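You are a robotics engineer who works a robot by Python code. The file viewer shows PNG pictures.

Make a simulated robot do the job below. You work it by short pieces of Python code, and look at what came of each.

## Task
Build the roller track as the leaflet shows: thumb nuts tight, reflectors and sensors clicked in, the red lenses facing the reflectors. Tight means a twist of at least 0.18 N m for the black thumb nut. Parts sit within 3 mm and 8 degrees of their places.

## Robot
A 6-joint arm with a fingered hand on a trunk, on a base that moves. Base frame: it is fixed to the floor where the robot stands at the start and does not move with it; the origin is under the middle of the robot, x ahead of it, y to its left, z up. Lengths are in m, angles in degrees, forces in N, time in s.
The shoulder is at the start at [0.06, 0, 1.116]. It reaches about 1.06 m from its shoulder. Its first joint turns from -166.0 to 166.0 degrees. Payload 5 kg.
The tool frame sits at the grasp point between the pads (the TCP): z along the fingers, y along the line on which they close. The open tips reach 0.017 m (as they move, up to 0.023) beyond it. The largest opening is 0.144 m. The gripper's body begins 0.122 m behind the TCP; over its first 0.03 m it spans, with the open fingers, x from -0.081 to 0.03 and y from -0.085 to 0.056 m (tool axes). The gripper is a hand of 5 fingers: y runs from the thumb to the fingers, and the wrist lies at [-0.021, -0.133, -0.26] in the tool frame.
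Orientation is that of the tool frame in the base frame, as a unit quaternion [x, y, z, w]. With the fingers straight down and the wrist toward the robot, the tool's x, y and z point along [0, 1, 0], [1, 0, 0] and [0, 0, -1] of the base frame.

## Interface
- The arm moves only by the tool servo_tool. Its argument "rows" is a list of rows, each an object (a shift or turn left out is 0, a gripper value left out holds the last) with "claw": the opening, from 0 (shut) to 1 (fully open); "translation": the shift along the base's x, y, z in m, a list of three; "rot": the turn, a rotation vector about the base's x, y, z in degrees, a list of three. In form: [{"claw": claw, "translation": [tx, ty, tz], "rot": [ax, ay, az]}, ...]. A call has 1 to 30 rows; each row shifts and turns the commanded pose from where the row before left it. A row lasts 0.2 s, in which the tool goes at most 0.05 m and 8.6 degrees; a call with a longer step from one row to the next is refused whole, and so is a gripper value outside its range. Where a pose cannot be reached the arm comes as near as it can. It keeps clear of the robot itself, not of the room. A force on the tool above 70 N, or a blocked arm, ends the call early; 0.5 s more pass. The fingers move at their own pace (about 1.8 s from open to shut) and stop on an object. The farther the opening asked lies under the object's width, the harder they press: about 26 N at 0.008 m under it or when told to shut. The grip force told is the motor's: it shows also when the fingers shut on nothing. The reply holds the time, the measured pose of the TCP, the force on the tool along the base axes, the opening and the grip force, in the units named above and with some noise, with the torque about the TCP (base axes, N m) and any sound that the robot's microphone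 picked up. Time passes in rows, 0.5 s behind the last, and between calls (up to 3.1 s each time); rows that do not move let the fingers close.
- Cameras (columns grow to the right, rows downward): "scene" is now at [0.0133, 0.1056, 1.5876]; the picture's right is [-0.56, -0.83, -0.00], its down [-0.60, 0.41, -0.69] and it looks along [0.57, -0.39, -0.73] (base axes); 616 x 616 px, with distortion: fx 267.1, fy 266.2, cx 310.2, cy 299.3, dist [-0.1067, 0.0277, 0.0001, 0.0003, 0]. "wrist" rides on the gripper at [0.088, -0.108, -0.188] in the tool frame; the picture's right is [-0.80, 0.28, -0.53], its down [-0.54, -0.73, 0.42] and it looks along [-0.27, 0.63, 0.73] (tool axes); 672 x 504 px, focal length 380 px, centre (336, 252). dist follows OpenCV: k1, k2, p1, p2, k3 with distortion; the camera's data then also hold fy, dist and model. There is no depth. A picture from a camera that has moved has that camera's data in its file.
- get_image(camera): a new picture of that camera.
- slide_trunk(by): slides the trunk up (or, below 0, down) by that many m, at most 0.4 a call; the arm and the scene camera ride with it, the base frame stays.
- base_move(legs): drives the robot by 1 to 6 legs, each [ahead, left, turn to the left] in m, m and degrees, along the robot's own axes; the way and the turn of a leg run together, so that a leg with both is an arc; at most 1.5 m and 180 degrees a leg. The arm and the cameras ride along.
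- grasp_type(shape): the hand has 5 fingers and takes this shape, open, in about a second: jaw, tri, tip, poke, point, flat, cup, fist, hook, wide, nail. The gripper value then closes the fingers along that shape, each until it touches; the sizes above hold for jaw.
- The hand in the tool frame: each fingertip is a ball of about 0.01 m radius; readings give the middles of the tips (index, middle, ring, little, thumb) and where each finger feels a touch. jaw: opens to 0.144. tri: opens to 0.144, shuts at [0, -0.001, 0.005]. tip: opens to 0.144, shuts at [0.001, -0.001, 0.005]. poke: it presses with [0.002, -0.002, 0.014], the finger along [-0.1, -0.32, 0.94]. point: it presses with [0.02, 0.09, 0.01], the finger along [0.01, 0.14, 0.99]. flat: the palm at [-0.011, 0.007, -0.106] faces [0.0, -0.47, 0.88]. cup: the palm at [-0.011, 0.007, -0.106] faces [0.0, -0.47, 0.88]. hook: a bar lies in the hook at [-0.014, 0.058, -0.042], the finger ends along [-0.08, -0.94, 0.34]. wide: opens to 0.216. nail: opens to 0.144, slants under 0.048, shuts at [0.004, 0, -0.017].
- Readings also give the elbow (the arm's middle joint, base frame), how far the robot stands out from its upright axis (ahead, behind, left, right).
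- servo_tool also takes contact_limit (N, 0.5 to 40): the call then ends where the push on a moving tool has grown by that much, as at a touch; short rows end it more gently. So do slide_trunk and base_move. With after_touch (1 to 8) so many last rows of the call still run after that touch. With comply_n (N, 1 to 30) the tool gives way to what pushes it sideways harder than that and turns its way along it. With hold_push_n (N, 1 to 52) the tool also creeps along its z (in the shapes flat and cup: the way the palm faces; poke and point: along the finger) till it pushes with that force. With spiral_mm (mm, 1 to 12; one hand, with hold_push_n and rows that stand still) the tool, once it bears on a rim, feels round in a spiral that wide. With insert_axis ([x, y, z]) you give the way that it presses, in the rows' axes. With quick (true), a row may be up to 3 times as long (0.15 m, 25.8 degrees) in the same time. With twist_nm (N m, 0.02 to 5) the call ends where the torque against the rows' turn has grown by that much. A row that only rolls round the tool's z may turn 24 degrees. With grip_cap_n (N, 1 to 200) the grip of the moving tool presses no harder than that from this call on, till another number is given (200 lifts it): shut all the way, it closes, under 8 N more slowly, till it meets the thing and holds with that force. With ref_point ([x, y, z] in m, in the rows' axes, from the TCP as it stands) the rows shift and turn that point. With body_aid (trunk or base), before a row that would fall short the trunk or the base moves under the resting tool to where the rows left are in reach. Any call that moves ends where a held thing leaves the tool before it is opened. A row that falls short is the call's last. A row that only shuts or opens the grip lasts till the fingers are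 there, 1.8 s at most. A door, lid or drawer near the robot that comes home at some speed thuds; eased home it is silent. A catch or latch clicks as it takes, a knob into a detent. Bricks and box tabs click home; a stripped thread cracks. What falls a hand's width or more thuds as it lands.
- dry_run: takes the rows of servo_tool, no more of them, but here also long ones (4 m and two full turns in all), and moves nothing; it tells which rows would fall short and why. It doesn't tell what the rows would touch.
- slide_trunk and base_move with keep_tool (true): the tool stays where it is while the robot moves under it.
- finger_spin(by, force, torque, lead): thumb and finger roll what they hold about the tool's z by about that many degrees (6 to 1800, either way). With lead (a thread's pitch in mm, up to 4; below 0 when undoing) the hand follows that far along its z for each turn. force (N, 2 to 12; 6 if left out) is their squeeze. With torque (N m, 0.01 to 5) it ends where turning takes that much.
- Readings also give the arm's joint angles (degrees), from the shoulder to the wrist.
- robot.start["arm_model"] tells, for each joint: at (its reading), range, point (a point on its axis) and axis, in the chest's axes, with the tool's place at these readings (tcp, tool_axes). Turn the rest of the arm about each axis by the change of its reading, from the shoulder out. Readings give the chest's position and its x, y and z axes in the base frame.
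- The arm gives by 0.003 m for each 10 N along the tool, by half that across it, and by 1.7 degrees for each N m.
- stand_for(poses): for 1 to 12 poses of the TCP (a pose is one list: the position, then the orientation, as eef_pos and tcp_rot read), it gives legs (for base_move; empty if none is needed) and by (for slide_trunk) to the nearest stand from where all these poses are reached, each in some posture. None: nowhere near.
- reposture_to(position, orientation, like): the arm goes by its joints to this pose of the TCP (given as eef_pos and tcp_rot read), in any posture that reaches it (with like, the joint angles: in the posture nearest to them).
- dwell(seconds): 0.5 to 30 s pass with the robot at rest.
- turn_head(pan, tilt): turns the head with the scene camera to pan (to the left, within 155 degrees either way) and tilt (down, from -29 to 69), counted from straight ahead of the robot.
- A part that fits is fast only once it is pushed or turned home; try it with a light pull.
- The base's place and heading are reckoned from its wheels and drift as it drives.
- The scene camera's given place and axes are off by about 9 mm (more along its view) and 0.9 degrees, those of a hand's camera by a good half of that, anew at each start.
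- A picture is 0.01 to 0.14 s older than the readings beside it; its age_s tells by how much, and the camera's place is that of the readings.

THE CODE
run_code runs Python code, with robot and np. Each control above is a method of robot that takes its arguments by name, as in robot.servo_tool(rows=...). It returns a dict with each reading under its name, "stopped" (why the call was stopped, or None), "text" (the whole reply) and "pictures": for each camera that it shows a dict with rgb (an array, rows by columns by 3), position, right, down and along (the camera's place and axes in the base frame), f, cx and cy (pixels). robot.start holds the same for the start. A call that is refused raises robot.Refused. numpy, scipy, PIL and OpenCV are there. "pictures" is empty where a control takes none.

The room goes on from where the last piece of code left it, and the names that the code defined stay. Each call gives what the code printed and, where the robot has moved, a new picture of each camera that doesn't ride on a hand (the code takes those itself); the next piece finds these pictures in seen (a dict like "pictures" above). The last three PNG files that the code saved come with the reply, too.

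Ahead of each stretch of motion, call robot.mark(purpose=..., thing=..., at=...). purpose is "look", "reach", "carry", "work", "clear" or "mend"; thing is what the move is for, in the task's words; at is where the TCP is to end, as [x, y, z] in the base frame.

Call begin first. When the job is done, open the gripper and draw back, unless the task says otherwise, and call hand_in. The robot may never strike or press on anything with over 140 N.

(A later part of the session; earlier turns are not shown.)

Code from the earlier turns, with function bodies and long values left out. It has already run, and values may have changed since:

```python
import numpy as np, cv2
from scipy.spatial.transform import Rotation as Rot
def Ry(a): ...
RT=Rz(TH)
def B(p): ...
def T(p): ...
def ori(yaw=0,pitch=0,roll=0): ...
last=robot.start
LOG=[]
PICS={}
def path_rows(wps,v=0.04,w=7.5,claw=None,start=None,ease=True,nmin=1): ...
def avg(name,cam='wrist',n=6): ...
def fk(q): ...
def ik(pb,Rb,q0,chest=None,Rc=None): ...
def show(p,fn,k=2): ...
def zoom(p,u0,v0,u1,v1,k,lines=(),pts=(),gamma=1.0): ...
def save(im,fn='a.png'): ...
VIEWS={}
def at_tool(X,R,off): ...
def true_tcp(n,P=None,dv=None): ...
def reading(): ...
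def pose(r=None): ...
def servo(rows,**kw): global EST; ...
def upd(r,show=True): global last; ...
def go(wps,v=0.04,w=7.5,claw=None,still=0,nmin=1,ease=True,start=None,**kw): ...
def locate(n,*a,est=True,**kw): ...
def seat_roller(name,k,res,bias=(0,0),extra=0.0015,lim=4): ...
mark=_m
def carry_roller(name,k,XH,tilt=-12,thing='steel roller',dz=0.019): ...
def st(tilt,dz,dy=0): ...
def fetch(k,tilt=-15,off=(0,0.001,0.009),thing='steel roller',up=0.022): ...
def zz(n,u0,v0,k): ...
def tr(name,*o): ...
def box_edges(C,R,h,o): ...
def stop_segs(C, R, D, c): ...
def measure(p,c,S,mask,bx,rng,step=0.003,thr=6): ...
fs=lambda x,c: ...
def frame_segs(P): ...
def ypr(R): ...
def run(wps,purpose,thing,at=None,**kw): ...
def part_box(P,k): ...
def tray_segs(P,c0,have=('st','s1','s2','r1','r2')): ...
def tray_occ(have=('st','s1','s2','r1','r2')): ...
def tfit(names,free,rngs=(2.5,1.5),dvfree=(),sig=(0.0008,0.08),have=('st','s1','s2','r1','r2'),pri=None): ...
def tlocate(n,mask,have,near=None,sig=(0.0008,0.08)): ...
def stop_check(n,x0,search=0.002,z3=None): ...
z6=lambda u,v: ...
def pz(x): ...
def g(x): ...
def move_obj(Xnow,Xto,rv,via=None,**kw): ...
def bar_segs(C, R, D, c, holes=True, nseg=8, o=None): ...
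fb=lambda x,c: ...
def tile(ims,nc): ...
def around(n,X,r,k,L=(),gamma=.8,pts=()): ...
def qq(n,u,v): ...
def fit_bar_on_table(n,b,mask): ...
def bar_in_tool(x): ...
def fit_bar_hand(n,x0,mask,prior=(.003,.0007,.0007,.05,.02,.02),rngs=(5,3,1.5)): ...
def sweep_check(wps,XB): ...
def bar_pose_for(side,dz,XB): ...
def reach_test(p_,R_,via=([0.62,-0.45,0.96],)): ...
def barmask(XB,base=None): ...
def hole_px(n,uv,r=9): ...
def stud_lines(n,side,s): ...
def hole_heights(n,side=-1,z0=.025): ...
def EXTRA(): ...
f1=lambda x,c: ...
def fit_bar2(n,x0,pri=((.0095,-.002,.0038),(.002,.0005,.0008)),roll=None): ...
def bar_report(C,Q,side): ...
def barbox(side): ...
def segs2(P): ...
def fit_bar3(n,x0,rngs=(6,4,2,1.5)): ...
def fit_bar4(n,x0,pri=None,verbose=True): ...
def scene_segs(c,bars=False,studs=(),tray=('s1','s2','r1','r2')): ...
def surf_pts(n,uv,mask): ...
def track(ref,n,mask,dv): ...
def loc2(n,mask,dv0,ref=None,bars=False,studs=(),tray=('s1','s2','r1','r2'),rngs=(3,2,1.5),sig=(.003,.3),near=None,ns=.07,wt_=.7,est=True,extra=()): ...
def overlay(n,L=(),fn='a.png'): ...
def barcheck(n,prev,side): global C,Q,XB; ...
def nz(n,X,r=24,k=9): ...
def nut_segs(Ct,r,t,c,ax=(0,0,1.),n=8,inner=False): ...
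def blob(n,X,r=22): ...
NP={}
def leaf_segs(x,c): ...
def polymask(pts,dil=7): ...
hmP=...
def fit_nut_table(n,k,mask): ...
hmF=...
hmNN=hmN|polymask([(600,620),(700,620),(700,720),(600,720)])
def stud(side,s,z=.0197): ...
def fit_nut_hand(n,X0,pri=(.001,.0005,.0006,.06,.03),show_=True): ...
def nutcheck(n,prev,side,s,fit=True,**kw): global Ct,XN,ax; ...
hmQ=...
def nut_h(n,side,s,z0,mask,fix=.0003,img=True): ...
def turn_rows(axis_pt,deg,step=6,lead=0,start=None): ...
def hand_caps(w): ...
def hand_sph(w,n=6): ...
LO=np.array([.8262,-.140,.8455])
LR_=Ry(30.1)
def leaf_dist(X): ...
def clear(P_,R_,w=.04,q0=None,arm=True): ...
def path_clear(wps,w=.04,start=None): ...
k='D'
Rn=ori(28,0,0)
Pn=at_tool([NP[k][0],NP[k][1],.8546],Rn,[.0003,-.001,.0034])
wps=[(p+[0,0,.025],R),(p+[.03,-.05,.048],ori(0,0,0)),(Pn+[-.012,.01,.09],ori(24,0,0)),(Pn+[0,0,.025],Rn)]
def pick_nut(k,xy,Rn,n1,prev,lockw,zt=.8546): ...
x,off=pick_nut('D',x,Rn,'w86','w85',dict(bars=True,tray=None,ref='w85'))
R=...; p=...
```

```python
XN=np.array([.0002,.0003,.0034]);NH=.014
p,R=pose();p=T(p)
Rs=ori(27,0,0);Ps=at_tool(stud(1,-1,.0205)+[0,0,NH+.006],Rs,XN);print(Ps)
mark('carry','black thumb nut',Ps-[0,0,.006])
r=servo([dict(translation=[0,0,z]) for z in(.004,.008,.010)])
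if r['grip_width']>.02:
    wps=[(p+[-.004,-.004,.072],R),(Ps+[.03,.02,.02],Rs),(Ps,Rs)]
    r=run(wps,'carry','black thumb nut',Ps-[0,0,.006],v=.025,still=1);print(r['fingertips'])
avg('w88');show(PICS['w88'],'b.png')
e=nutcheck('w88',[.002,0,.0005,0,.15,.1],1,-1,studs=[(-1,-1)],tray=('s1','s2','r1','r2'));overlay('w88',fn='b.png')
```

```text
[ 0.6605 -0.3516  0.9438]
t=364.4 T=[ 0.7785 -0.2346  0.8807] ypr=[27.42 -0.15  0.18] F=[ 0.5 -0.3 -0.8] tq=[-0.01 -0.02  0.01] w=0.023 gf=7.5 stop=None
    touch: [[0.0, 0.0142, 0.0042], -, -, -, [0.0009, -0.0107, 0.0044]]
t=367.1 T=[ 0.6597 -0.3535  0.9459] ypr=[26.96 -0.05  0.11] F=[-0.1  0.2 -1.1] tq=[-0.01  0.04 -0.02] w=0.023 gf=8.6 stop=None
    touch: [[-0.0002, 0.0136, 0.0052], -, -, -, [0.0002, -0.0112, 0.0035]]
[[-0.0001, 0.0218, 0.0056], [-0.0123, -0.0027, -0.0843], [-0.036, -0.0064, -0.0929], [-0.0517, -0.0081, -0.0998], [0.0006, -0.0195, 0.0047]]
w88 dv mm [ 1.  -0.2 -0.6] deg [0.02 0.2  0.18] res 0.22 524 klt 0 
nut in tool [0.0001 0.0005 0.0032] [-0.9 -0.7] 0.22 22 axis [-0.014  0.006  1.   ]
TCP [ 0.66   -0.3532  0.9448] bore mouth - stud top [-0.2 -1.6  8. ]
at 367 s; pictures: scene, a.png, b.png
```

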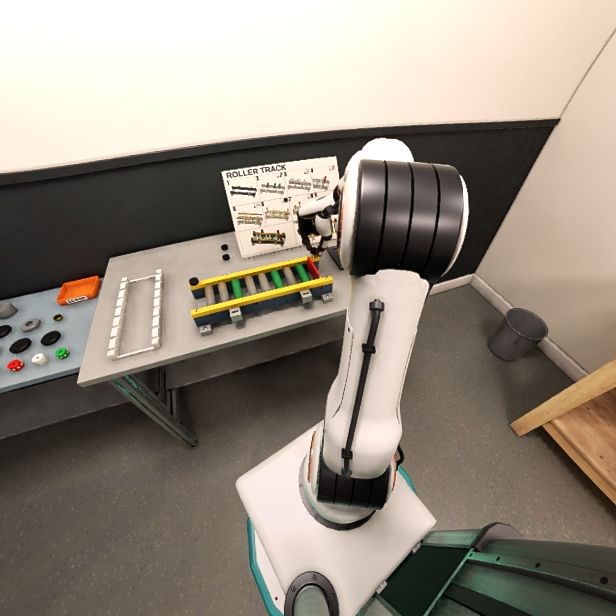

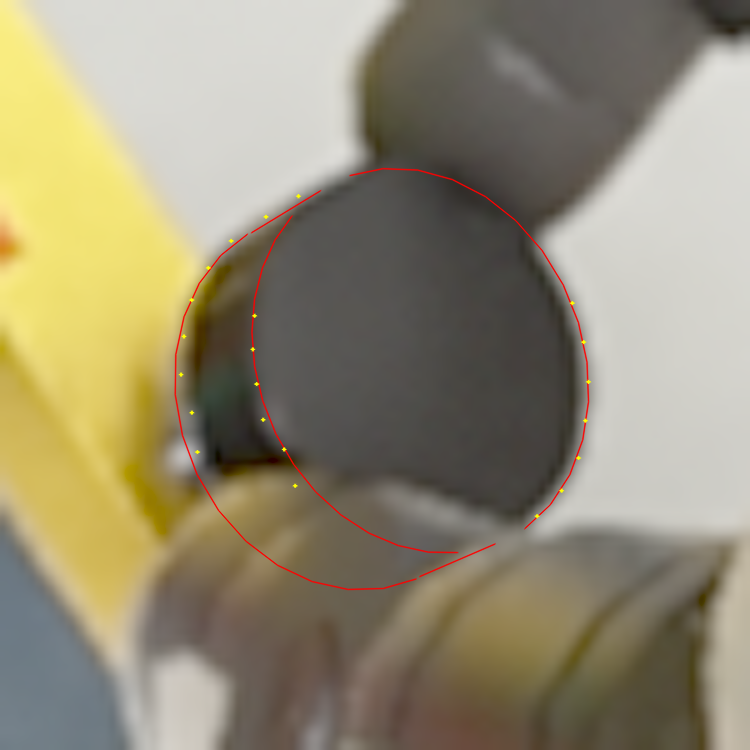

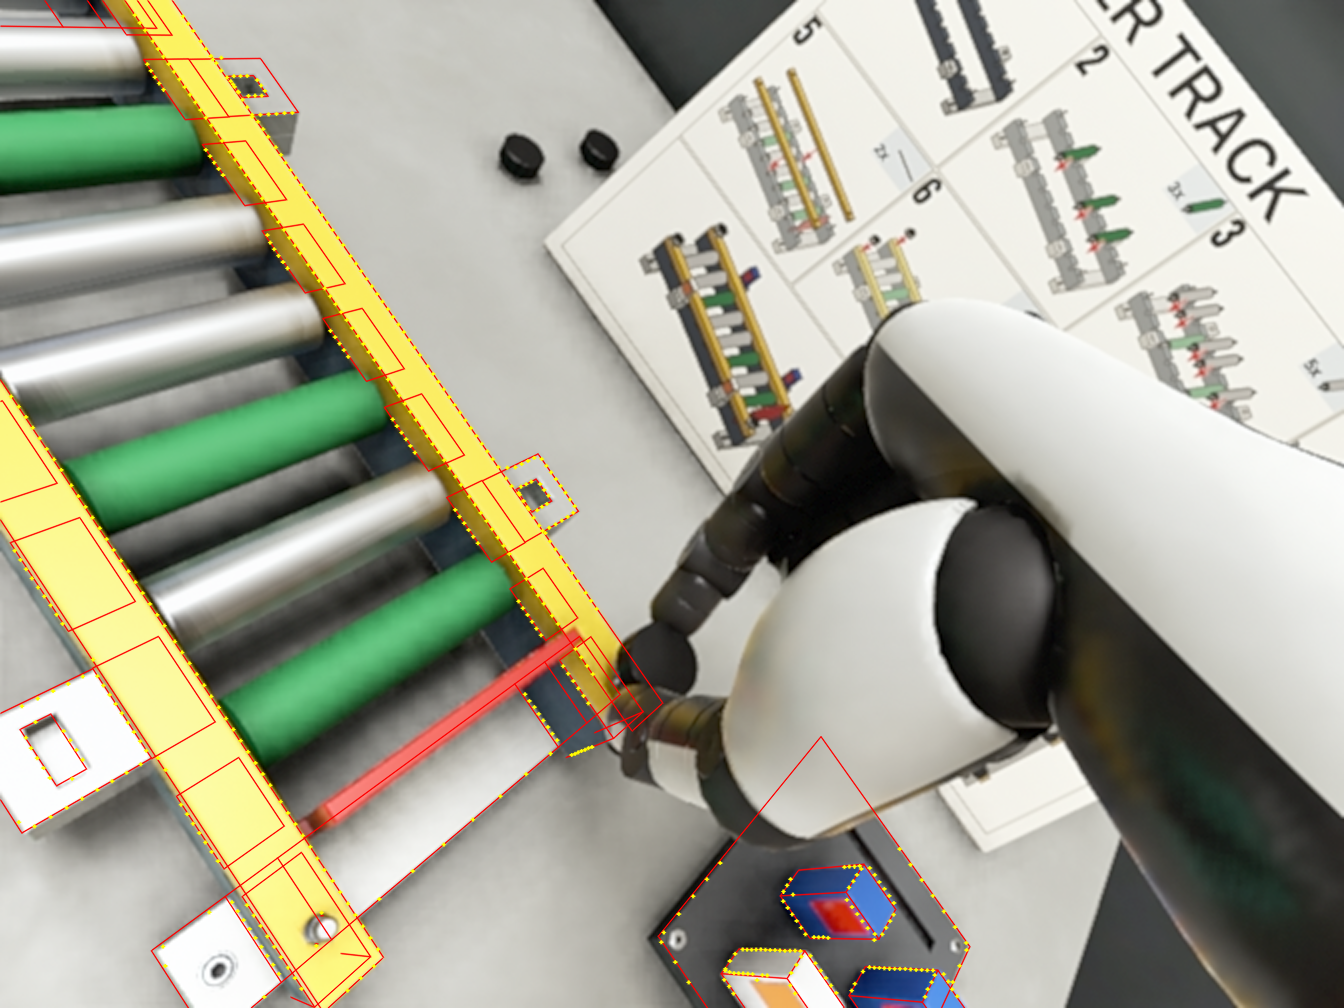

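```python
XN=np.array([.0001,.0005,.0032])
rows=[dict(translation=list(B([-e[0],-e[1],-.003]))),dict(translation=[0,0,-.002])]+[dict(translation=[0,0,-.0012]) for _ in range(6)]
r=servo(rows,contact_limit=3)
mark('work','black thumb nut',T(pose()[0])-[0,0,.007])
r=servo([dict(translation=[0,0,0]) for _ in range(4)],hold_push_n=3)
LK=dict(studs=[(-1,-1)],tray=('s1','s2','r1','r2'))
e=nutcheck('w89','w88',1,-1,**LK);x,im=nut_h('w89',1,-1,.0345,hmF)
```

```text
t=369.0 T=[ 0.6601 -0.3517  0.9374] ypr=[26.99 -0.02  0.05] F=[-0.1 -2.2  0.7] tq=[-0.03  0.   -0.03] w=0.0233 gf=8.6 stop=stopped in row 7: the force on the tool changed by as much as was asked; the commanded pose now lies on the row's line, as far along as the tool got
    touch: [[0.0003, 0.0137, 0.0053], -, -, -, [0.0003, -0.0117, 0.0041]]
t=370.1 T=[ 0.6602 -0.3514  0.937 ] ypr=[26.98 -0.04  0.03] F=[-1.4 -2.4  2.4] tq=[-0.05 -0.03 -0.01] w=0.0234 gf=7.7 stop=None
    mean force: [-0.72, -1.95, 2.27] | touch: [[0.0001, 0.0145, 0.0042], -, -, -, [0.0002, -0.0121, 0.0042]]
w89 dv mm [ 1.5 -0.5 -0.3] deg [0.03 0.25 0.14] res 0.23 511 klt 0 
nut in tool [-0.0003  0.0005  0.003 ] [-2.1 -0.7] 0.37 20 axis [-0.023  0.025  0.999]
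TCP [ 0.6609 -0.3514  0.9361] bore mouth - stud top [ 1.1 -0.5 -0.6]
w89 nut top above bar mm 21.4 xy [0. 0.] r 12.37 0.19 16 in tool [ 0.2 -0.1  1. ]
at 370 s; pictures: scene, a.png
```

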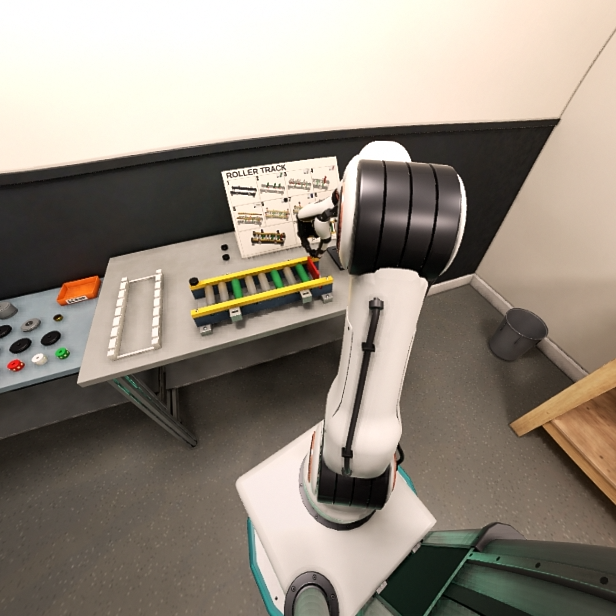

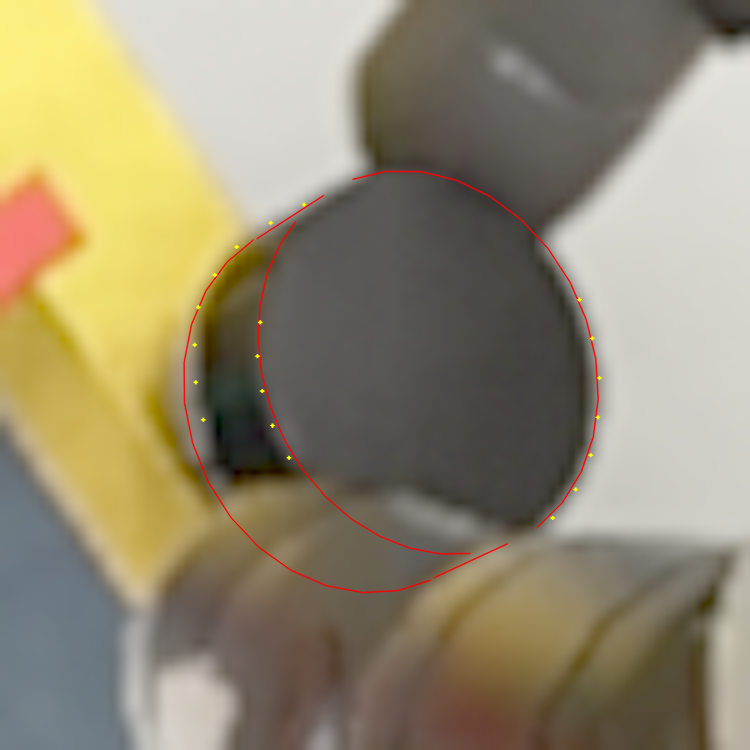

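```python
r=upd(robot.finger_spin(by=720,force=7,torque=0.06,lead=1.5));EST=None
avg('w90');loc2('w90',hmNN,VIEWS['w89']['dv'],bars=True,near=stud(1,-1),**LK);print(true_tcp('w90')[0])
x,im=nut_h('w90',1,-1,.032,hmQ);save(im,'a.png')
```

```text
t=404.2 T=[ 0.6586 -0.3495  0.9317] ypr=[26.94  0.11  0.12] F=[ 0.4 -0.1  0.3] tq=[-0.01 -0.    0.  ] w=0.0279 gf=0.0 stop=None
    fingers rolled: 719.0 | strokes: 17
w90 dv mm [ 2.3 -1.6  1.1] deg [0.01 0.2  0.2 ] res 0.23 499 klt 0 
[ 0.6603 -0.3506  0.9324]
w90 nut top above bar mm 18.4 xy [ 0. -0.] r 12.37 0.26 21 in tool [-0.8  0.   0.3]
at 404 s; pictures: scene, a.png
```

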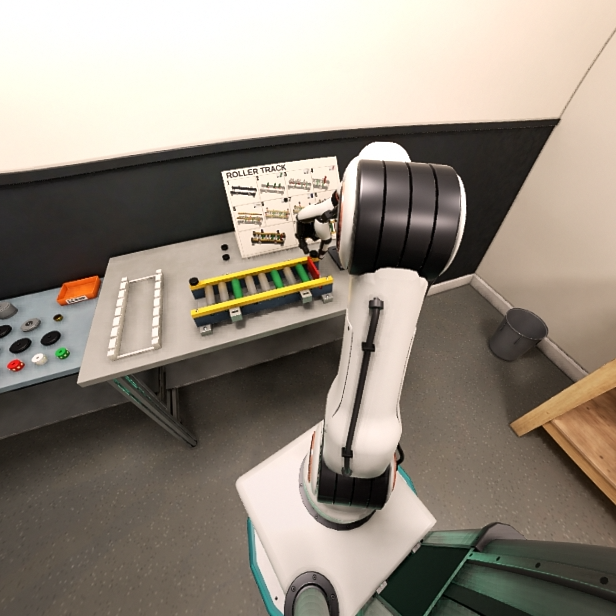

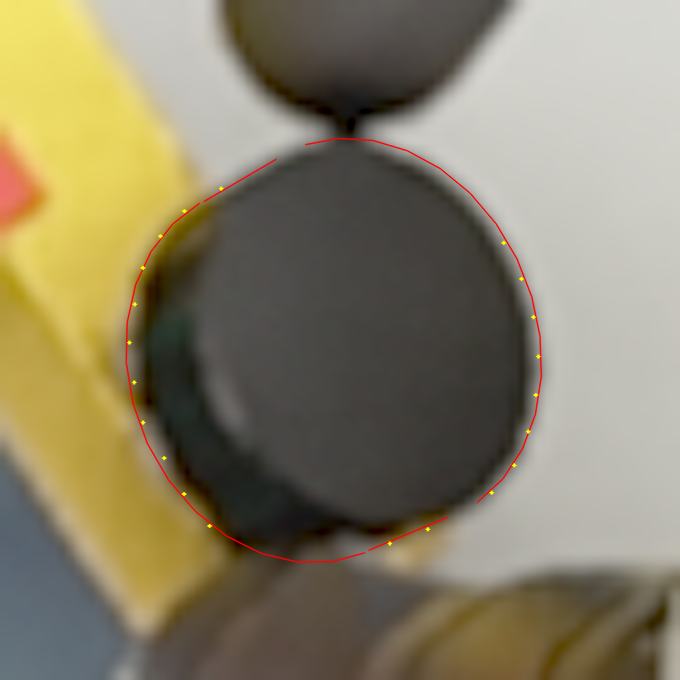

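```python
r=upd(robot.finger_spin(by=900,force=8,torque=0.06,lead=1.0));EST=None;print(r['fingertips'])
avg('w91');loc2('w91',hmNN,VIEWS['w90']['dv'],bars=True,near=stud(1,-1),**LK);print(true_tcp('w91')[0])
x,im=nut_h('w91',1,-1,.029,hmQ);save(im,'a.png')
```

```text
t=428.9 T=[ 0.6593 -0.3503  0.9297] ypr=[27.02  0.02  0.18] F=[-0.1 -0.8  0.8] tq=[0.01 0.04 0.02] w=0.0321 gf=0.0 stop=the twist at the wrist rose to the torque asked for
    mean force: [-0.81, 0.12, 0.14] | fingers rolled: 467.0 | strokes: 11 | stopped: the twist at the wrist rose to the torque asked for
[[0.0, 0.0262, 0.0044], [-0.0122, -0.0037, -0.0712], [-0.035, -0.0095, -0.0833], [-0.0515, -0.0099, -0.0931], [-0.0004, -0.0244, 0.0041]]
w91 dv mm [ 1.9 -0.2  1.7] deg [-0.05  0.23  0.18] res 0.21 501 klt 0 
[ 0.6605 -0.3503  0.9309]
w91 nut top above bar mm 16.46 xy [ 0. -0.] r 12.37 0.28 20 in tool [-1.  -0.3  0.8]
at 429 s; pictures: scene, a.png
```

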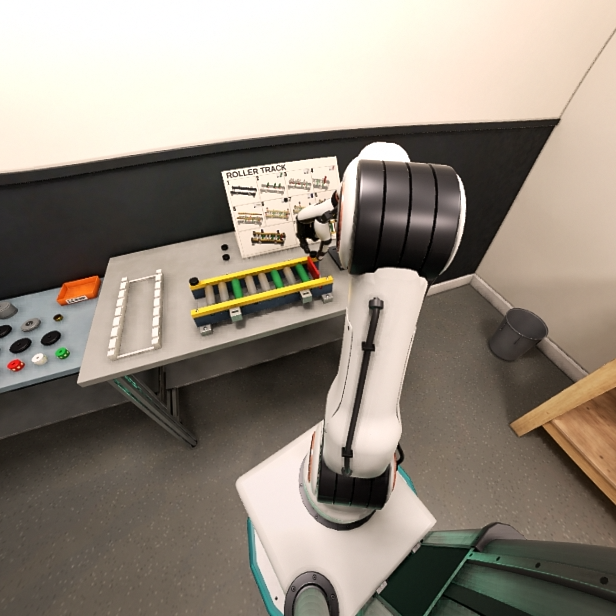

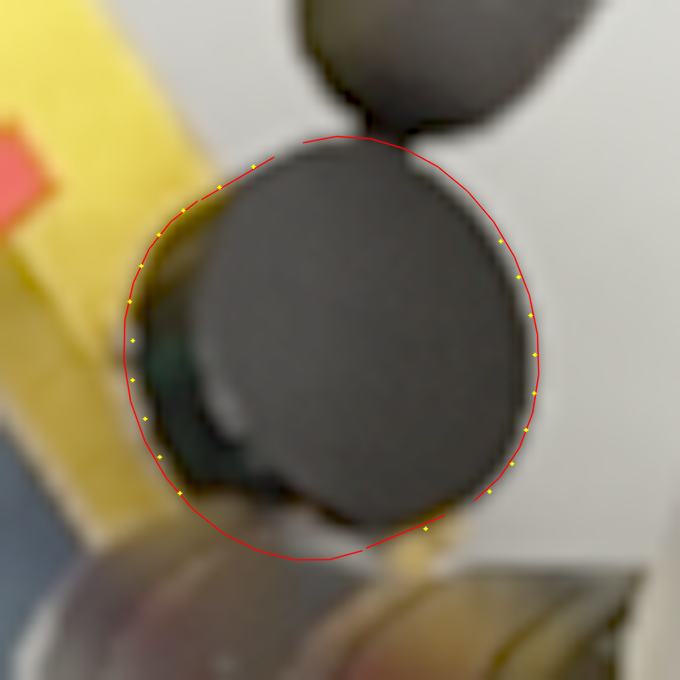

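```python
def wrist_tighten(side,s,ztop,y0,deg,tw=0.23,dz=.0008,step=3):
    Xn=stud(side,s,ztop);Rg=ori(y0,0,0);Pg=at_tool(Xn,Rg,[.0003,-.0003,dz])
    mark('work','black thumb nut',Pg)
    rows=path_rows([(Pg,Rg)],w=7)+[dict(claw=0.0),dict(translation=[0,0,0])]
    r=servo(rows,grip_cap_n=200)
    p,R=pose();axp=T(p+R@[.0003,-.0003,0])
    r=servo(turn_rows(axp,deg,step,.0015),twist_nm=tw);print(r['fingertips'][0],r['fingertips'][4]);return r
r=wrist_tighten(1,-1,x[2],42,39)
avg('w92');loc2('w92',hmNN,VIEWS['w91']['dv'],bars=True,near=stud(1,-1),**LK);print(true_tcp('w92')[0])
x,im=nut_h('w92',1,-1,.029,hmF);save(im,'a.png')
```

```text
t=431.8 T=[ 0.6605 -0.3519  0.9299] ypr=[41.91 -0.41 -0.43] F=[ 1.6  1.2 -0.1] tq=[ 0.01 -0.02  0.05] w=0.0217 gf=25.5 stop=None
    mean force: [1.58, 1.06, 0.02] | touch: [[0.0001, 0.0126, 0.0047], -, -, -, [0.0015, -0.012, 0.003]]
t=434.8 T=[ 0.6614 -0.3502  0.9311] ypr=[ 2.78 -0.65 -0.22] F=[ 0.5  0.8 -0.7] tq=[ 0.03 -0.07  0.07] w=0.0215 gf=26.3 stop=None
    touch: [[0.0005, 0.0127, 0.0052], -, -, -, [0.0, -0.0117, 0.0022]]
[0.0015, 0.0203, 0.0052] [-0.0003, -0.0197, 0.0032]
w92 dv mm [ 0.9 -0.9  0.4] deg [-0.02  0.26  0.11] res 0.3 391 klt 0 
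[ 0.6616 -0.351   0.931 ]
w92 nut top above bar mm 15.73 xy [0.1 0.1] r 12.42 0.14 16 in tool [-0.2 -0.9  1.6]
at 435 s; pictures: scene, a.png
```

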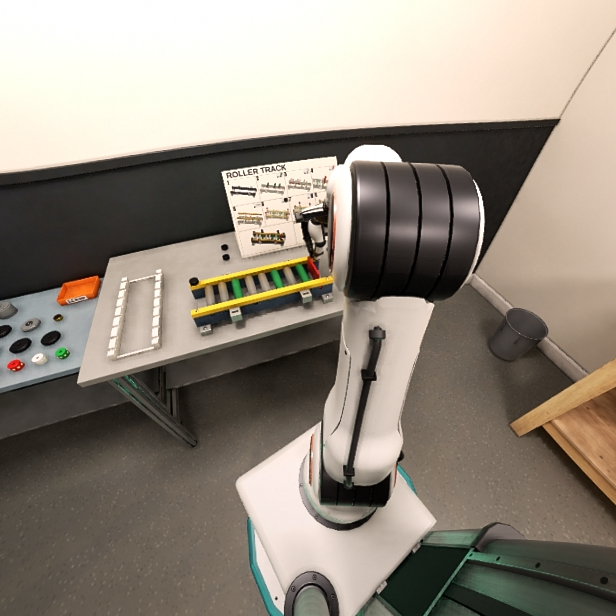

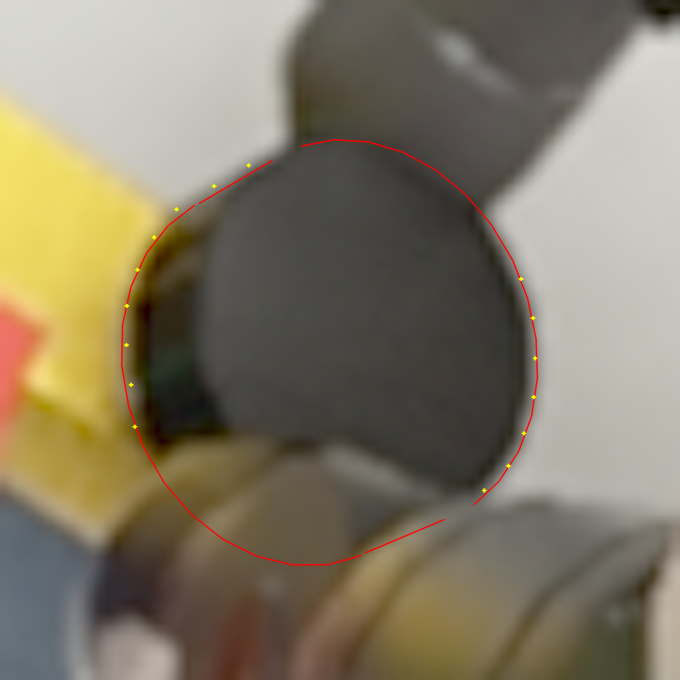

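```python
def wrist_stroke(side,s,ztop,y0,deg,tw=0.23,dz=.0016,step=5):
    Xn=stud(side,s,ztop);Rg=ori(y0,0,0);Pg=at_tool(Xn,Rg,[.0003,-.0003,dz])
    mark('work','black thumb nut',Pg)
    rows=[dict(claw=.23)]+path_rows([(Pg,Rg)],w=8.3,ease=False)+[dict(claw=0.0),dict(translation=[0,0,0])]
    r=servo(rows,grip_cap_n=200)
    p,R=pose();axp=T(p+R@[.0003,-.0003,0])
    r=servo(turn_rows(axp,deg,step,.0015),twist_nm=tw);print(r['fingertips'][0],r['fingertips'][4]);return r
r=wrist_stroke(1,-1,x[2],55,54)
avg('w93');loc2('w93',hmNN,VIEWS['w92']['dv'],bars=True,near=stud(1,-1),**LK);print(true_tcp('w93')[0])
x,im=nut_h('w93',1,-1,.029,hmF);save(im,'a.png')
```

```text
t=439.1 T=[ 0.6632 -0.3535  0.9306] ypr=[54.09 -0.19 -0.5 ] F=[ 9.1 -3.5  0. ] tq=[-0.06 -0.44 -0.56] w=0.0183 gf=26.0 stop=None
    mean force: [4.39, -2.79, 0.3] | touch: [[0.0068, 0.02, 0.0149], -, -, -, [0.0028, -0.0109, 0.0037]]
t=442.2 T=[ 0.6601 -0.3493  0.9306] ypr=[ 1.25 -0.22  0.11] F=[ 3.   4.  -0.7] tq=[ 0.06 -0.02  0.22] w=0.0172 gf=26.3 stop=None
    touch: [[0.0002, 0.0137, 0.0054], -, -, -, [0.0028, -0.011, 0.0035]]
[0.0, 0.02, 0.0059] [0.0032, -0.0194, 0.0039]
w93 dv mm [ 1.7 -0.6  0.5] deg [-0.12  0.27  0.24] res 0.28 372 klt 0 
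[ 0.6612 -0.3498  0.9308]
w93 nut top above bar mm 15.84 xy [0.1 0.1] r 12.41 0.2 14 in tool [-1.4 -0.5  1.3]
at 442 s; pictures: scene, a.png
```

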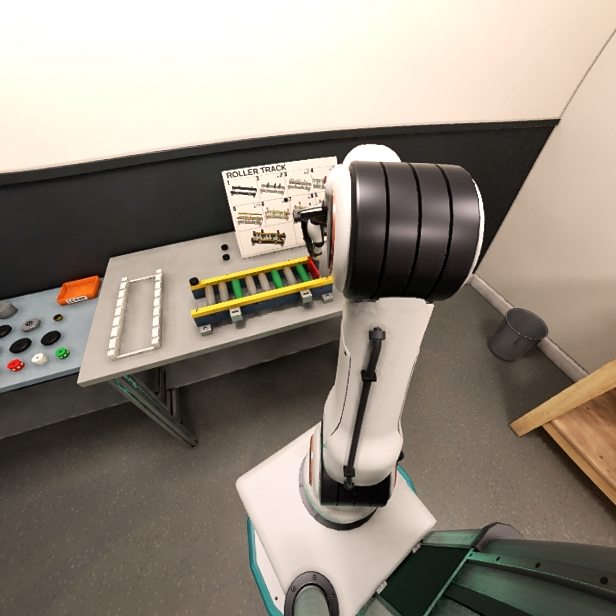

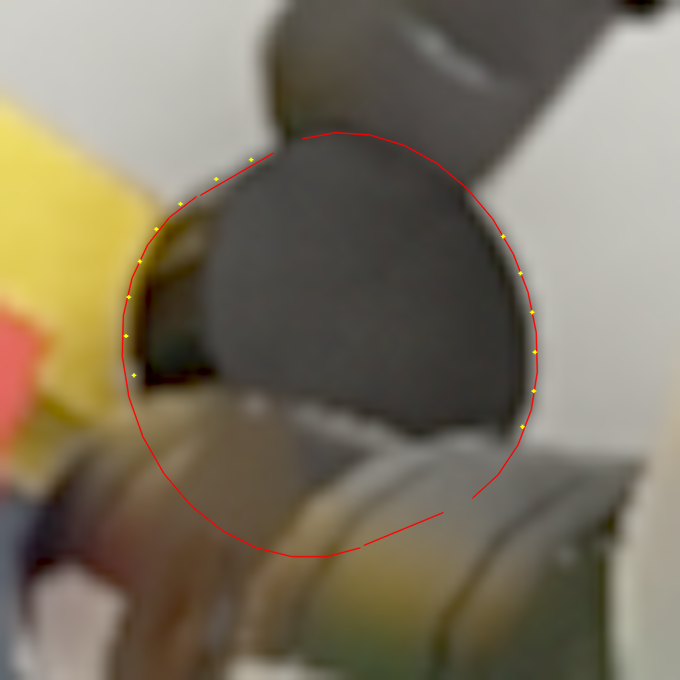

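```python
Xn=stud(1,-1,x[2]);Rg=ori(28,0,0);Pg=at_tool(Xn,Rg,[.0003,-.0003,.0003])
mark('work','black thumb nut',Pg)
r=servo([dict(claw=.24)]+path_rows([(Pg,Rg)],w=8.3,ease=False)+[dict(translation=[0,0,0])])
avg('w94');loc2('w94',hmNN,VIEWS['w91']['dv'],bars=True,near=stud(1,-1),**LK);x,im=nut_h('w94',1,-1,.029,hmQ)
p,R=pose();d=at_tool(stud(1,-1,x[2]),R,[.0003,-.0003,.0003])-T(p);print(d)
r=servo([dict(translation=list(B(d))),dict(claw=0.0),dict(translation=[0,0,0])],grip_cap_n=200)
p,R=pose();axp=T(p+R@[.0003,-.0003,0])
r=servo(turn_rows(axp,26,2,.0015),twist_nm=.23);print(r['fingertips'][0],r['fingertips'][4])
```

```text
t=445.3 T=[ 0.6597 -0.3555  0.9303] ypr=[27.8  -0.02 -0.14] F=[-0.2  0.5  0. ] tq=[0.01 0.01 0.  ] w=0.0339 gf=0.0 stop=None
w94 dv mm [ 2.1  1.2 -0. ] deg [0.01 0.33 0.07] res 0.27 524 klt 0 
w94 nut top above bar mm 16.51 xy [ 0. -0.] r 12.38 0.2 23 in tool [ 2.5  1.3 -0.6]
[0.0004 0.0027 0.0009]
t=446.7 T=[ 0.6625 -0.3545  0.9297] ypr=[26.91 -0.36 -0.46] F=[ 7.8 -6.  -0.4] tq=[-0.07 -0.4  -0.8 ] w=0.0171 gf=26.2 stop=None
    mean force: [2.25, -1.56, 0.16] | touch: [[0.0196, 0.0152, 0.0148], -, -, -, [0.0033, -0.0118, 0.0043]]
t=450.5 T=[ 0.6597 -0.3405  0.9295] ypr=[10.57 -0.09  1.01] F=[-1.   8.5 -0.2] tq=[ 0.06 -0.    0.13] w=0.0147 gf=25.6 stop=stopped in row 10: the torque grew by the amount asked; the commanded pose is now the measured one
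    touch: [[-0.001, 0.0083, 0.0048], -, -, -, [0.0037, -0.01, 0.002]]
[0.0021, 0.0125, 0.0047] [0.0055, -0.0134, 0.0015]
at 451 s; pictures: scene
```

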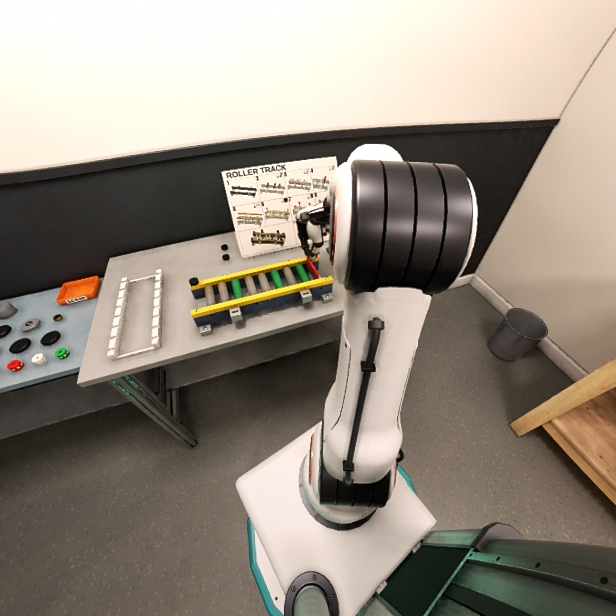

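```python
for l in LOG[-7:]: print(l['t'],l['grip_width'],l['fingertips'][0],l['fingertips'][4],l['touch'],l['joint angles'],[q for q in l['text'].split('\n') if 'sound' in q or 'heard' in q])
avg('w95');show(PICS['w95'],'a.png');save(tile([zoom(PICS[n],260,270,400,410,5,gamma=.55) for n in('w91','w92','w93','w94','w95')],3),'b.png')
```

```text
431.8 0.0217 [0.0015, 0.0203, 0.0052] [-0.0003, -0.0197, 0.0032] [[0.0001, 0.0126, 0.0047], None, None, None, [0.0015, -0.012, 0.003]] [42.8, 19.1, 0.0, 91.3, 20.2, 72.7, -108.2] []
434.8 0.0215 [0.0015, 0.0203, 0.0052] [-0.0003, -0.0197, 0.0032] [[0.0005, 0.0127, 0.0052], None, None, None, [0.0, -0.0117, 0.0022]] [37.3, 7.5, 0.0, 106.6, 17.6, 39.8, -55.0] []
439.1 0.0183 [0.0048, 0.0201, 0.0078] [0.0037, -0.0191, 0.0043] [[0.0068, 0.02, 0.0149], None, None, None, [0.0028, -0.0109, 0.0037]] [43.1, 24.2, 0.0, 83.9, 14.9, 84.2, -120.6] []
442.2 0.0172 [0.0, 0.02, 0.0059] [0.0032, -0.0194, 0.0039] [[0.0002, 0.0137, 0.0054], None, None, None, [0.0028, -0.011, 0.0035]] [36.8, 7.4, 0.0, 106.6, 15.9, 39.7, -51.9] []
Traceback (most recent call last):
  File "code154", line 1, in <module>
    for l in LOG[-7:]: print(l['t'],l['grip_width'],l['fingertips'][0],l['fingertips'][4],l['touch'],l['joint angles'],[q for q in l['text'].split('\n') if 'sound' in q or 'heard' in q])
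                                                                                          ~^^^^^^^^^
KeyError: 'touch'
at 451 s; pictures: none, as the robot has not moved
```

```python
for l in LOG[-3:]: print(l['t'],l['grip_width'],l['fingertips'],l.get('touch'),l['joint angles'])
avg('w95');show(PICS['w95'],'a.png');save(tile([zoom(PICS[n],260,270,400,410,4,gamma=.55) for n in('w91','w92','w93','w94','w95')],3),'b.png')
```

```text
445.3 0.0339 [[-0.0001, 0.027, 0.0065], [-0.0119, -0.0047, -0.0668], [-0.0347, -0.0089, -0.0781], [-0.0523, -0.0123, -0.0878], [0.0004, -0.0284, 0.0041]] None [41.8, 14.8, 0.0, 97.3, 22.6, 60.6, -92.3]
446.7 0.0171 [[0.0134, 0.0165, 0.007], [-0.012, -0.0052, -0.0745], [-0.0345, -0.0096, -0.0837], [-0.0513, -0.0096, -0.0927], [0.0038, -0.0206, 0.0037]] [[0.0196, 0.0152, 0.0148], None, None, None, [0.0033, -0.0118, 0.0043]] [41.6, 14.5, 0.0, 97.5, 22.9, 59.7, -91.2]
450.5 0.0147 [[0.0021, 0.0125, 0.0047], [-0.0121, -0.0031, -0.0848], [-0.0342, -0.0059, -0.0935], [-0.0522, -0.0075, -0.1002], [0.0055, -0.0134, 0.0015]] [[-0.001, 0.0083, 0.0048], None, None, None, [0.0037, -0.01, 0.002]] [38.2, 9.4, 0.0, 104.3, 21.2, 46.5, -67.5]
at 451 s; pictures: a.png, b.png
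```

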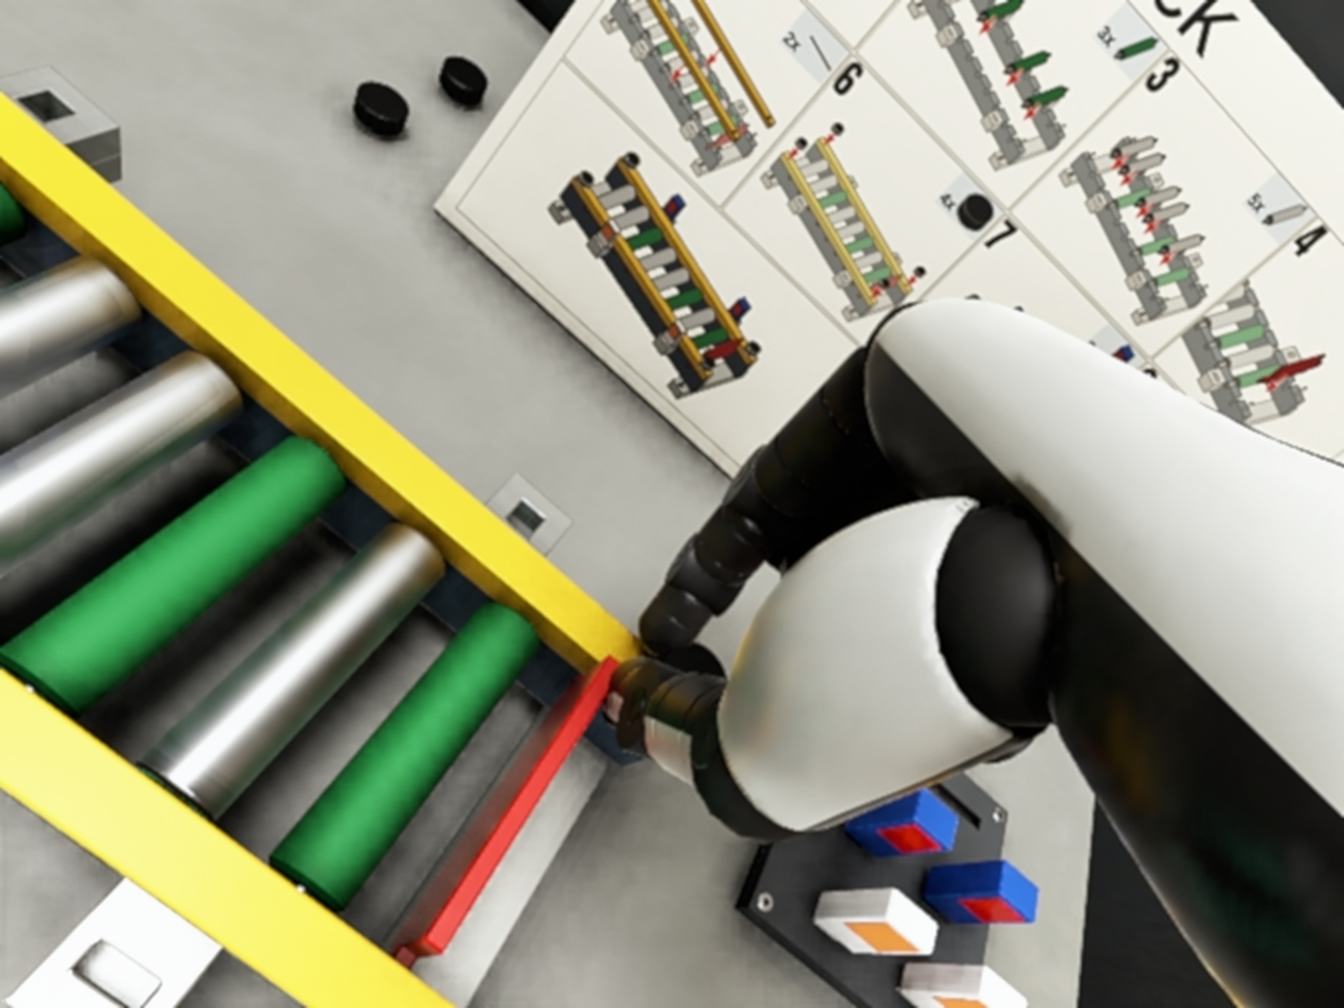

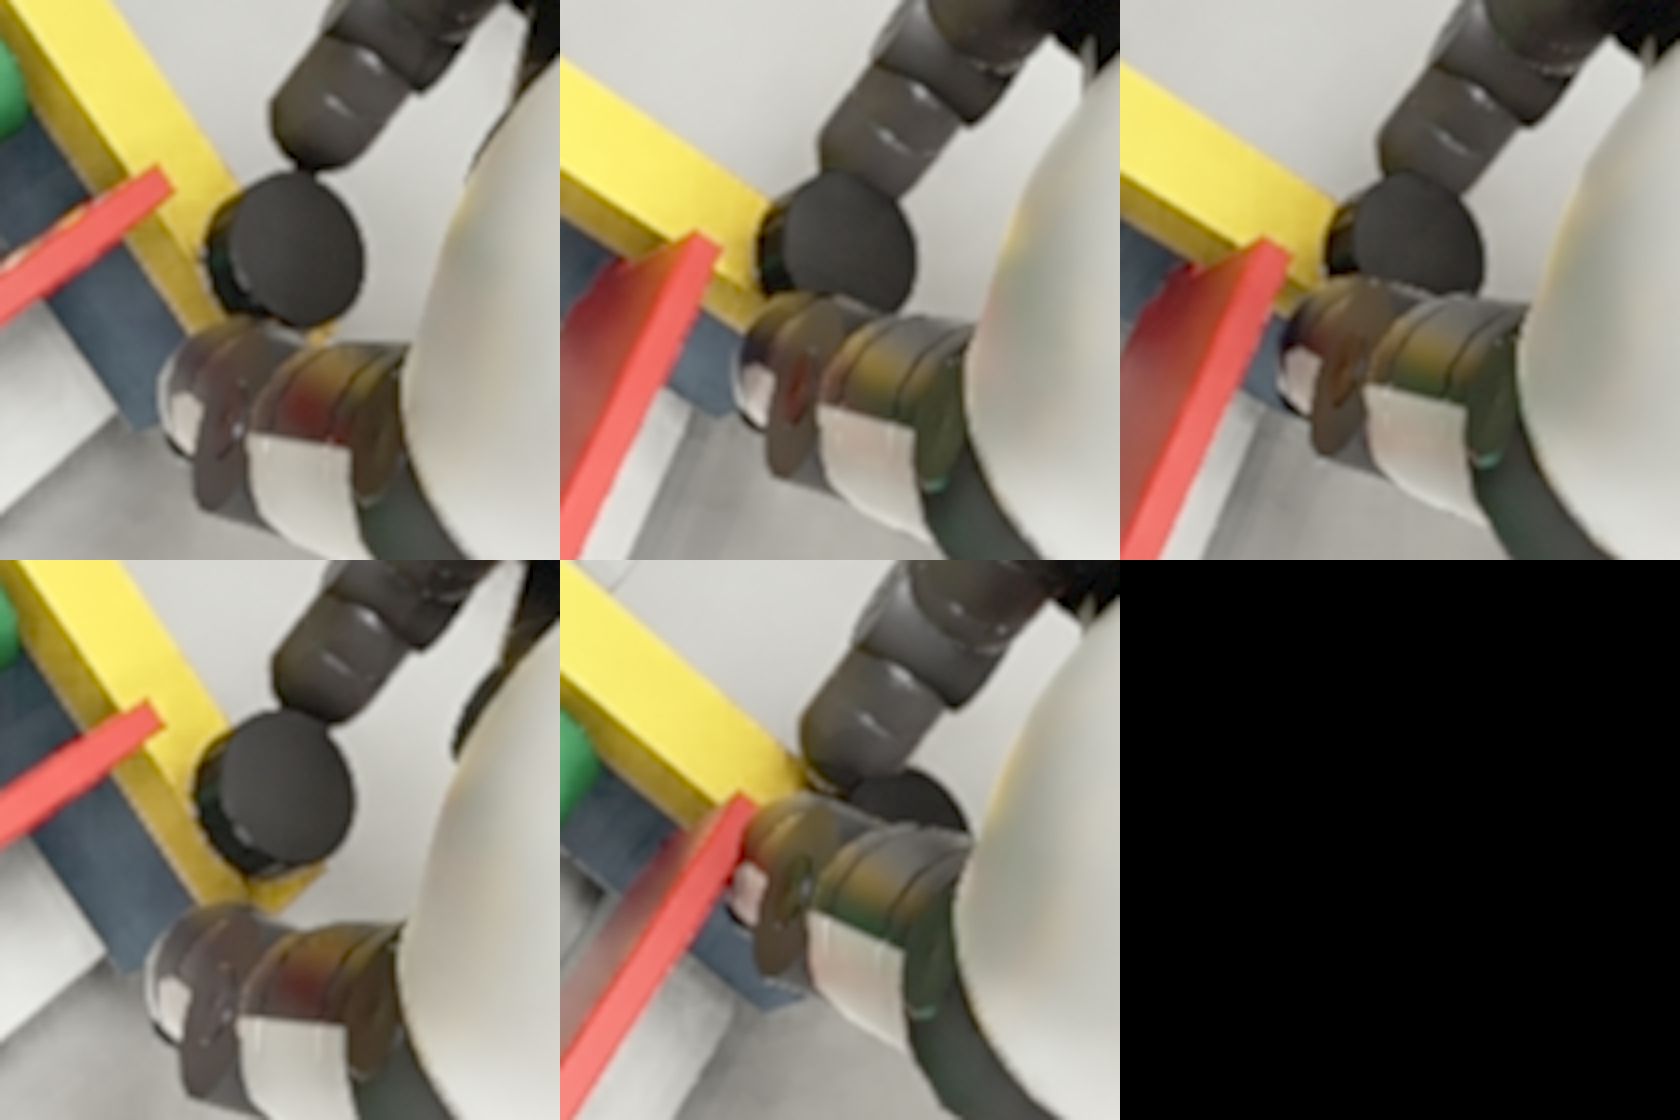

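```python
loc2('w95',hmNN,VIEWS['w93']['dv'],bars=True,near=stud(1,-1),**LK)
Xn=stud(1,-1,.0295);Rg=ori(30,0,0);Pg=at_tool(Xn,Rg,[.0008,-.0005,.001])
mark('mend','black thumb nut',Pg)
r=servo([dict(claw=.26,translation=list(B([0,-.001,0])))]+path_rows([(Pg,Rg)],w=6,v=.005,ease=False,start=(pose()[0]+B([0,-.001,0]),pose()[1]))+[dict(translation=[0,0,0])]);print(r['fingertips'])
avg('w96');loc2('w96',hmNN,VIEWS['w91']['dv'],bars=True,near=stud(1,-1),**LK);x,im=nut_h('w96',1,-1,.029,hmQ);save(im,'a.png');overlay('w96',fn='b.png')
```

```text
w95 dv mm [1.6 0.1 0.5] deg [-0.06  0.25  0.13] res 0.22 511 klt 0 
t=452.2 T=[ 0.6606 -0.3564  0.9287] ypr=[29.46 -0.29 -0.46] F=[ 0.1 -0.5 -0.4] tq=[ 0.02 -0.01  0.01] w=0.0382 gf=0.1 stop=None
[[0.0007, 0.0292, 0.0062], [-0.0115, -0.0059, -0.0699], [-0.0351, -0.01, -0.079], [-0.0522, -0.0104, -0.09], [0.0001, -0.0304, 0.0045]]
w96 dv mm [2.2 0.1 2.1] deg [0.02 0.32 0.22] res 0.25 524 klt 0 
w96 nut top above bar mm 16.52 xy [-0. -0.] r 12.4 0.19 20 in tool [ 4.3  1.2 -0.2]
at 452 s; pictures: scene, a.png, b.png
```

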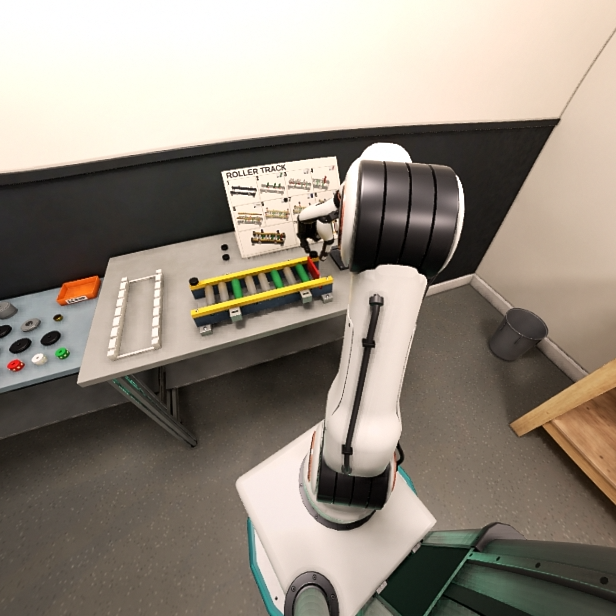

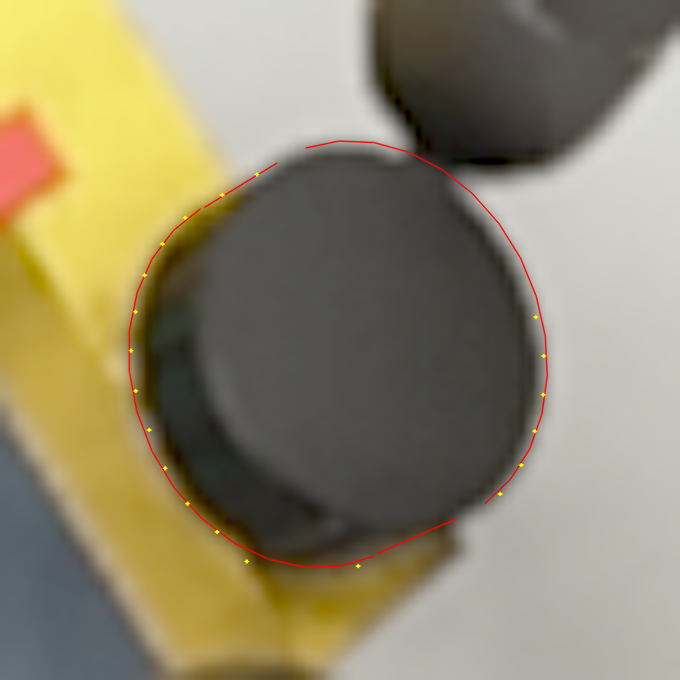

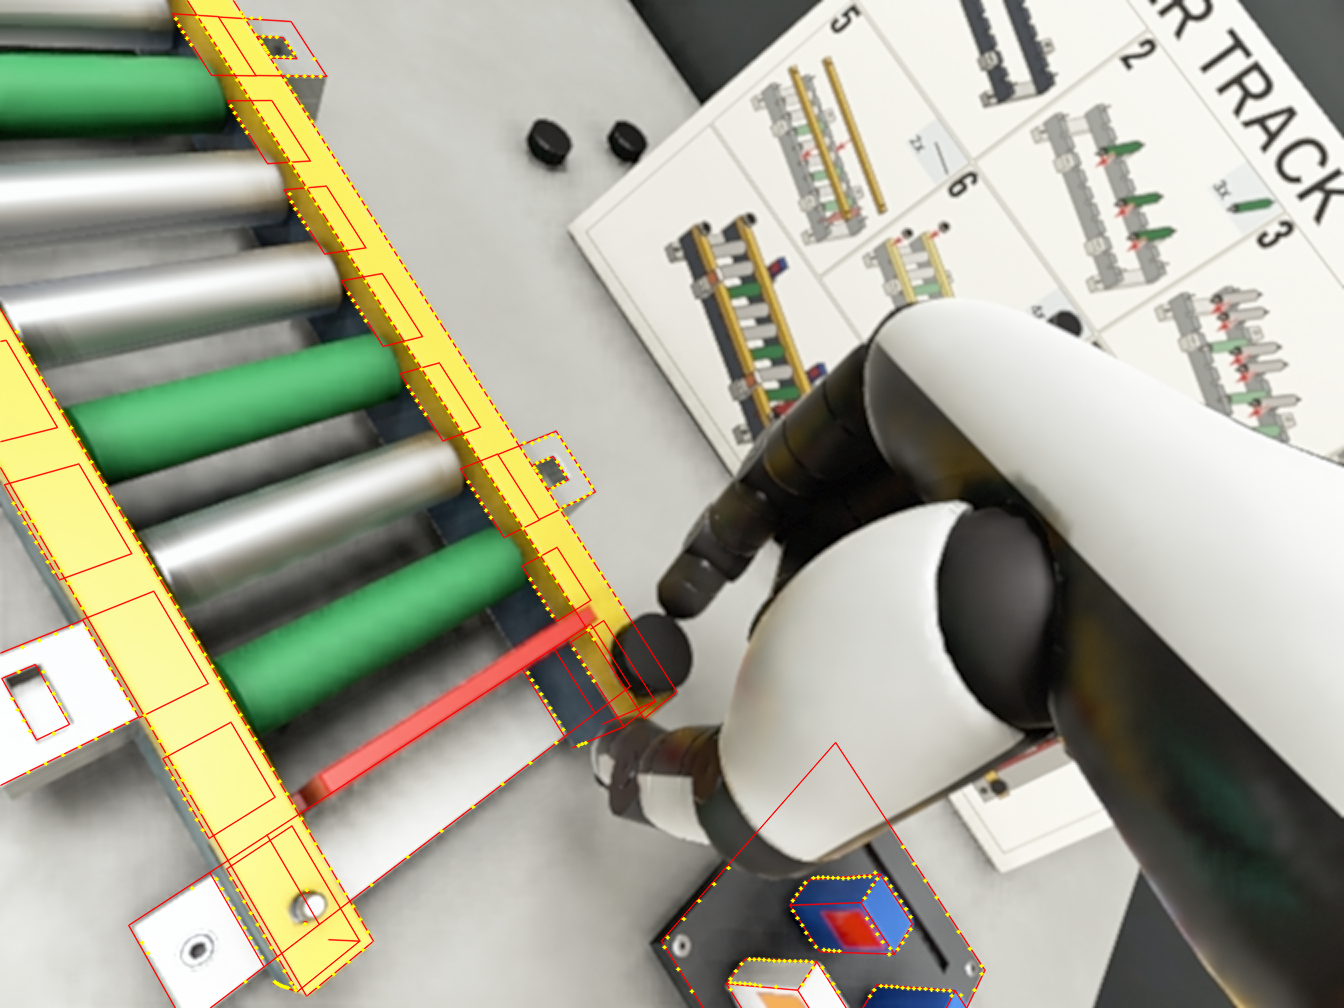

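```python
p,R=pose();d=R@[.0033,.0018,-.0003]
mark('work','black thumb nut',T(p+d))
r=servo([dict(translation=list(d)),dict(translation=[0,0,0]),dict(claw=0.0)],grip_cap_n=8);print(r['fingertips'][0],r['fingertips'][4])
r=servo([dict(translation=[0,0,0]) for _ in range(2)],grip_cap_n=20);print(r['fingertips'][0],r['fingertips'][4])
avg('w97');loc2('w97',hmNN,VIEWS['w96']['dv'],bars=True,near=stud(1,-1),**LK);x,im=nut_h('w97',1,-1,.030,hmF);save(im,'a.png')
```

```text
t=454.3 T=[ 0.6616 -0.3516  0.9307] ypr=[29.43 -0.26 -0.45] F=[ 1.8  0.9 -0.5] tq=[ 0.02 -0.04 -0.03] w=0.0209 gf=7.7 stop=None
    mean force: [0.85, 0.25, 0.02] | touch: [[0.0009, 0.0136, 0.0063], -, -, -, [0.0004, -0.0127, 0.0039]]
[0.001, 0.0203, 0.0055] [0.0002, -0.0215, 0.0039]
t=455.2 T=[ 0.6611 -0.3515  0.9308] ypr=[29.37 -0.29 -0.47] F=[ 1.  -0.8 -0.2] tq=[ 0.02 -0.01 -0.09] w=0.0187 gf=20.2 stop=None
    mean force: [2.2, -0.65, -0.13] | touch: [[0.001, 0.013, 0.0057], -, -, -, [-0.0002, -0.0126, 0.0042]]
[0.001, 0.0203, 0.0055] [0.0005, -0.0206, 0.0044]
w97 dv mm [ 2.2 -0.7  0.5] deg [0.06 0.36 0.18] res 0.27 503 klt 0 
w97 nut top above bar mm 16.47 xy [0. 0.] r 12.36 0.15 17 in tool [ 1.  -1.2  0.2]
at 455 s; pictures: scene, a.png
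```

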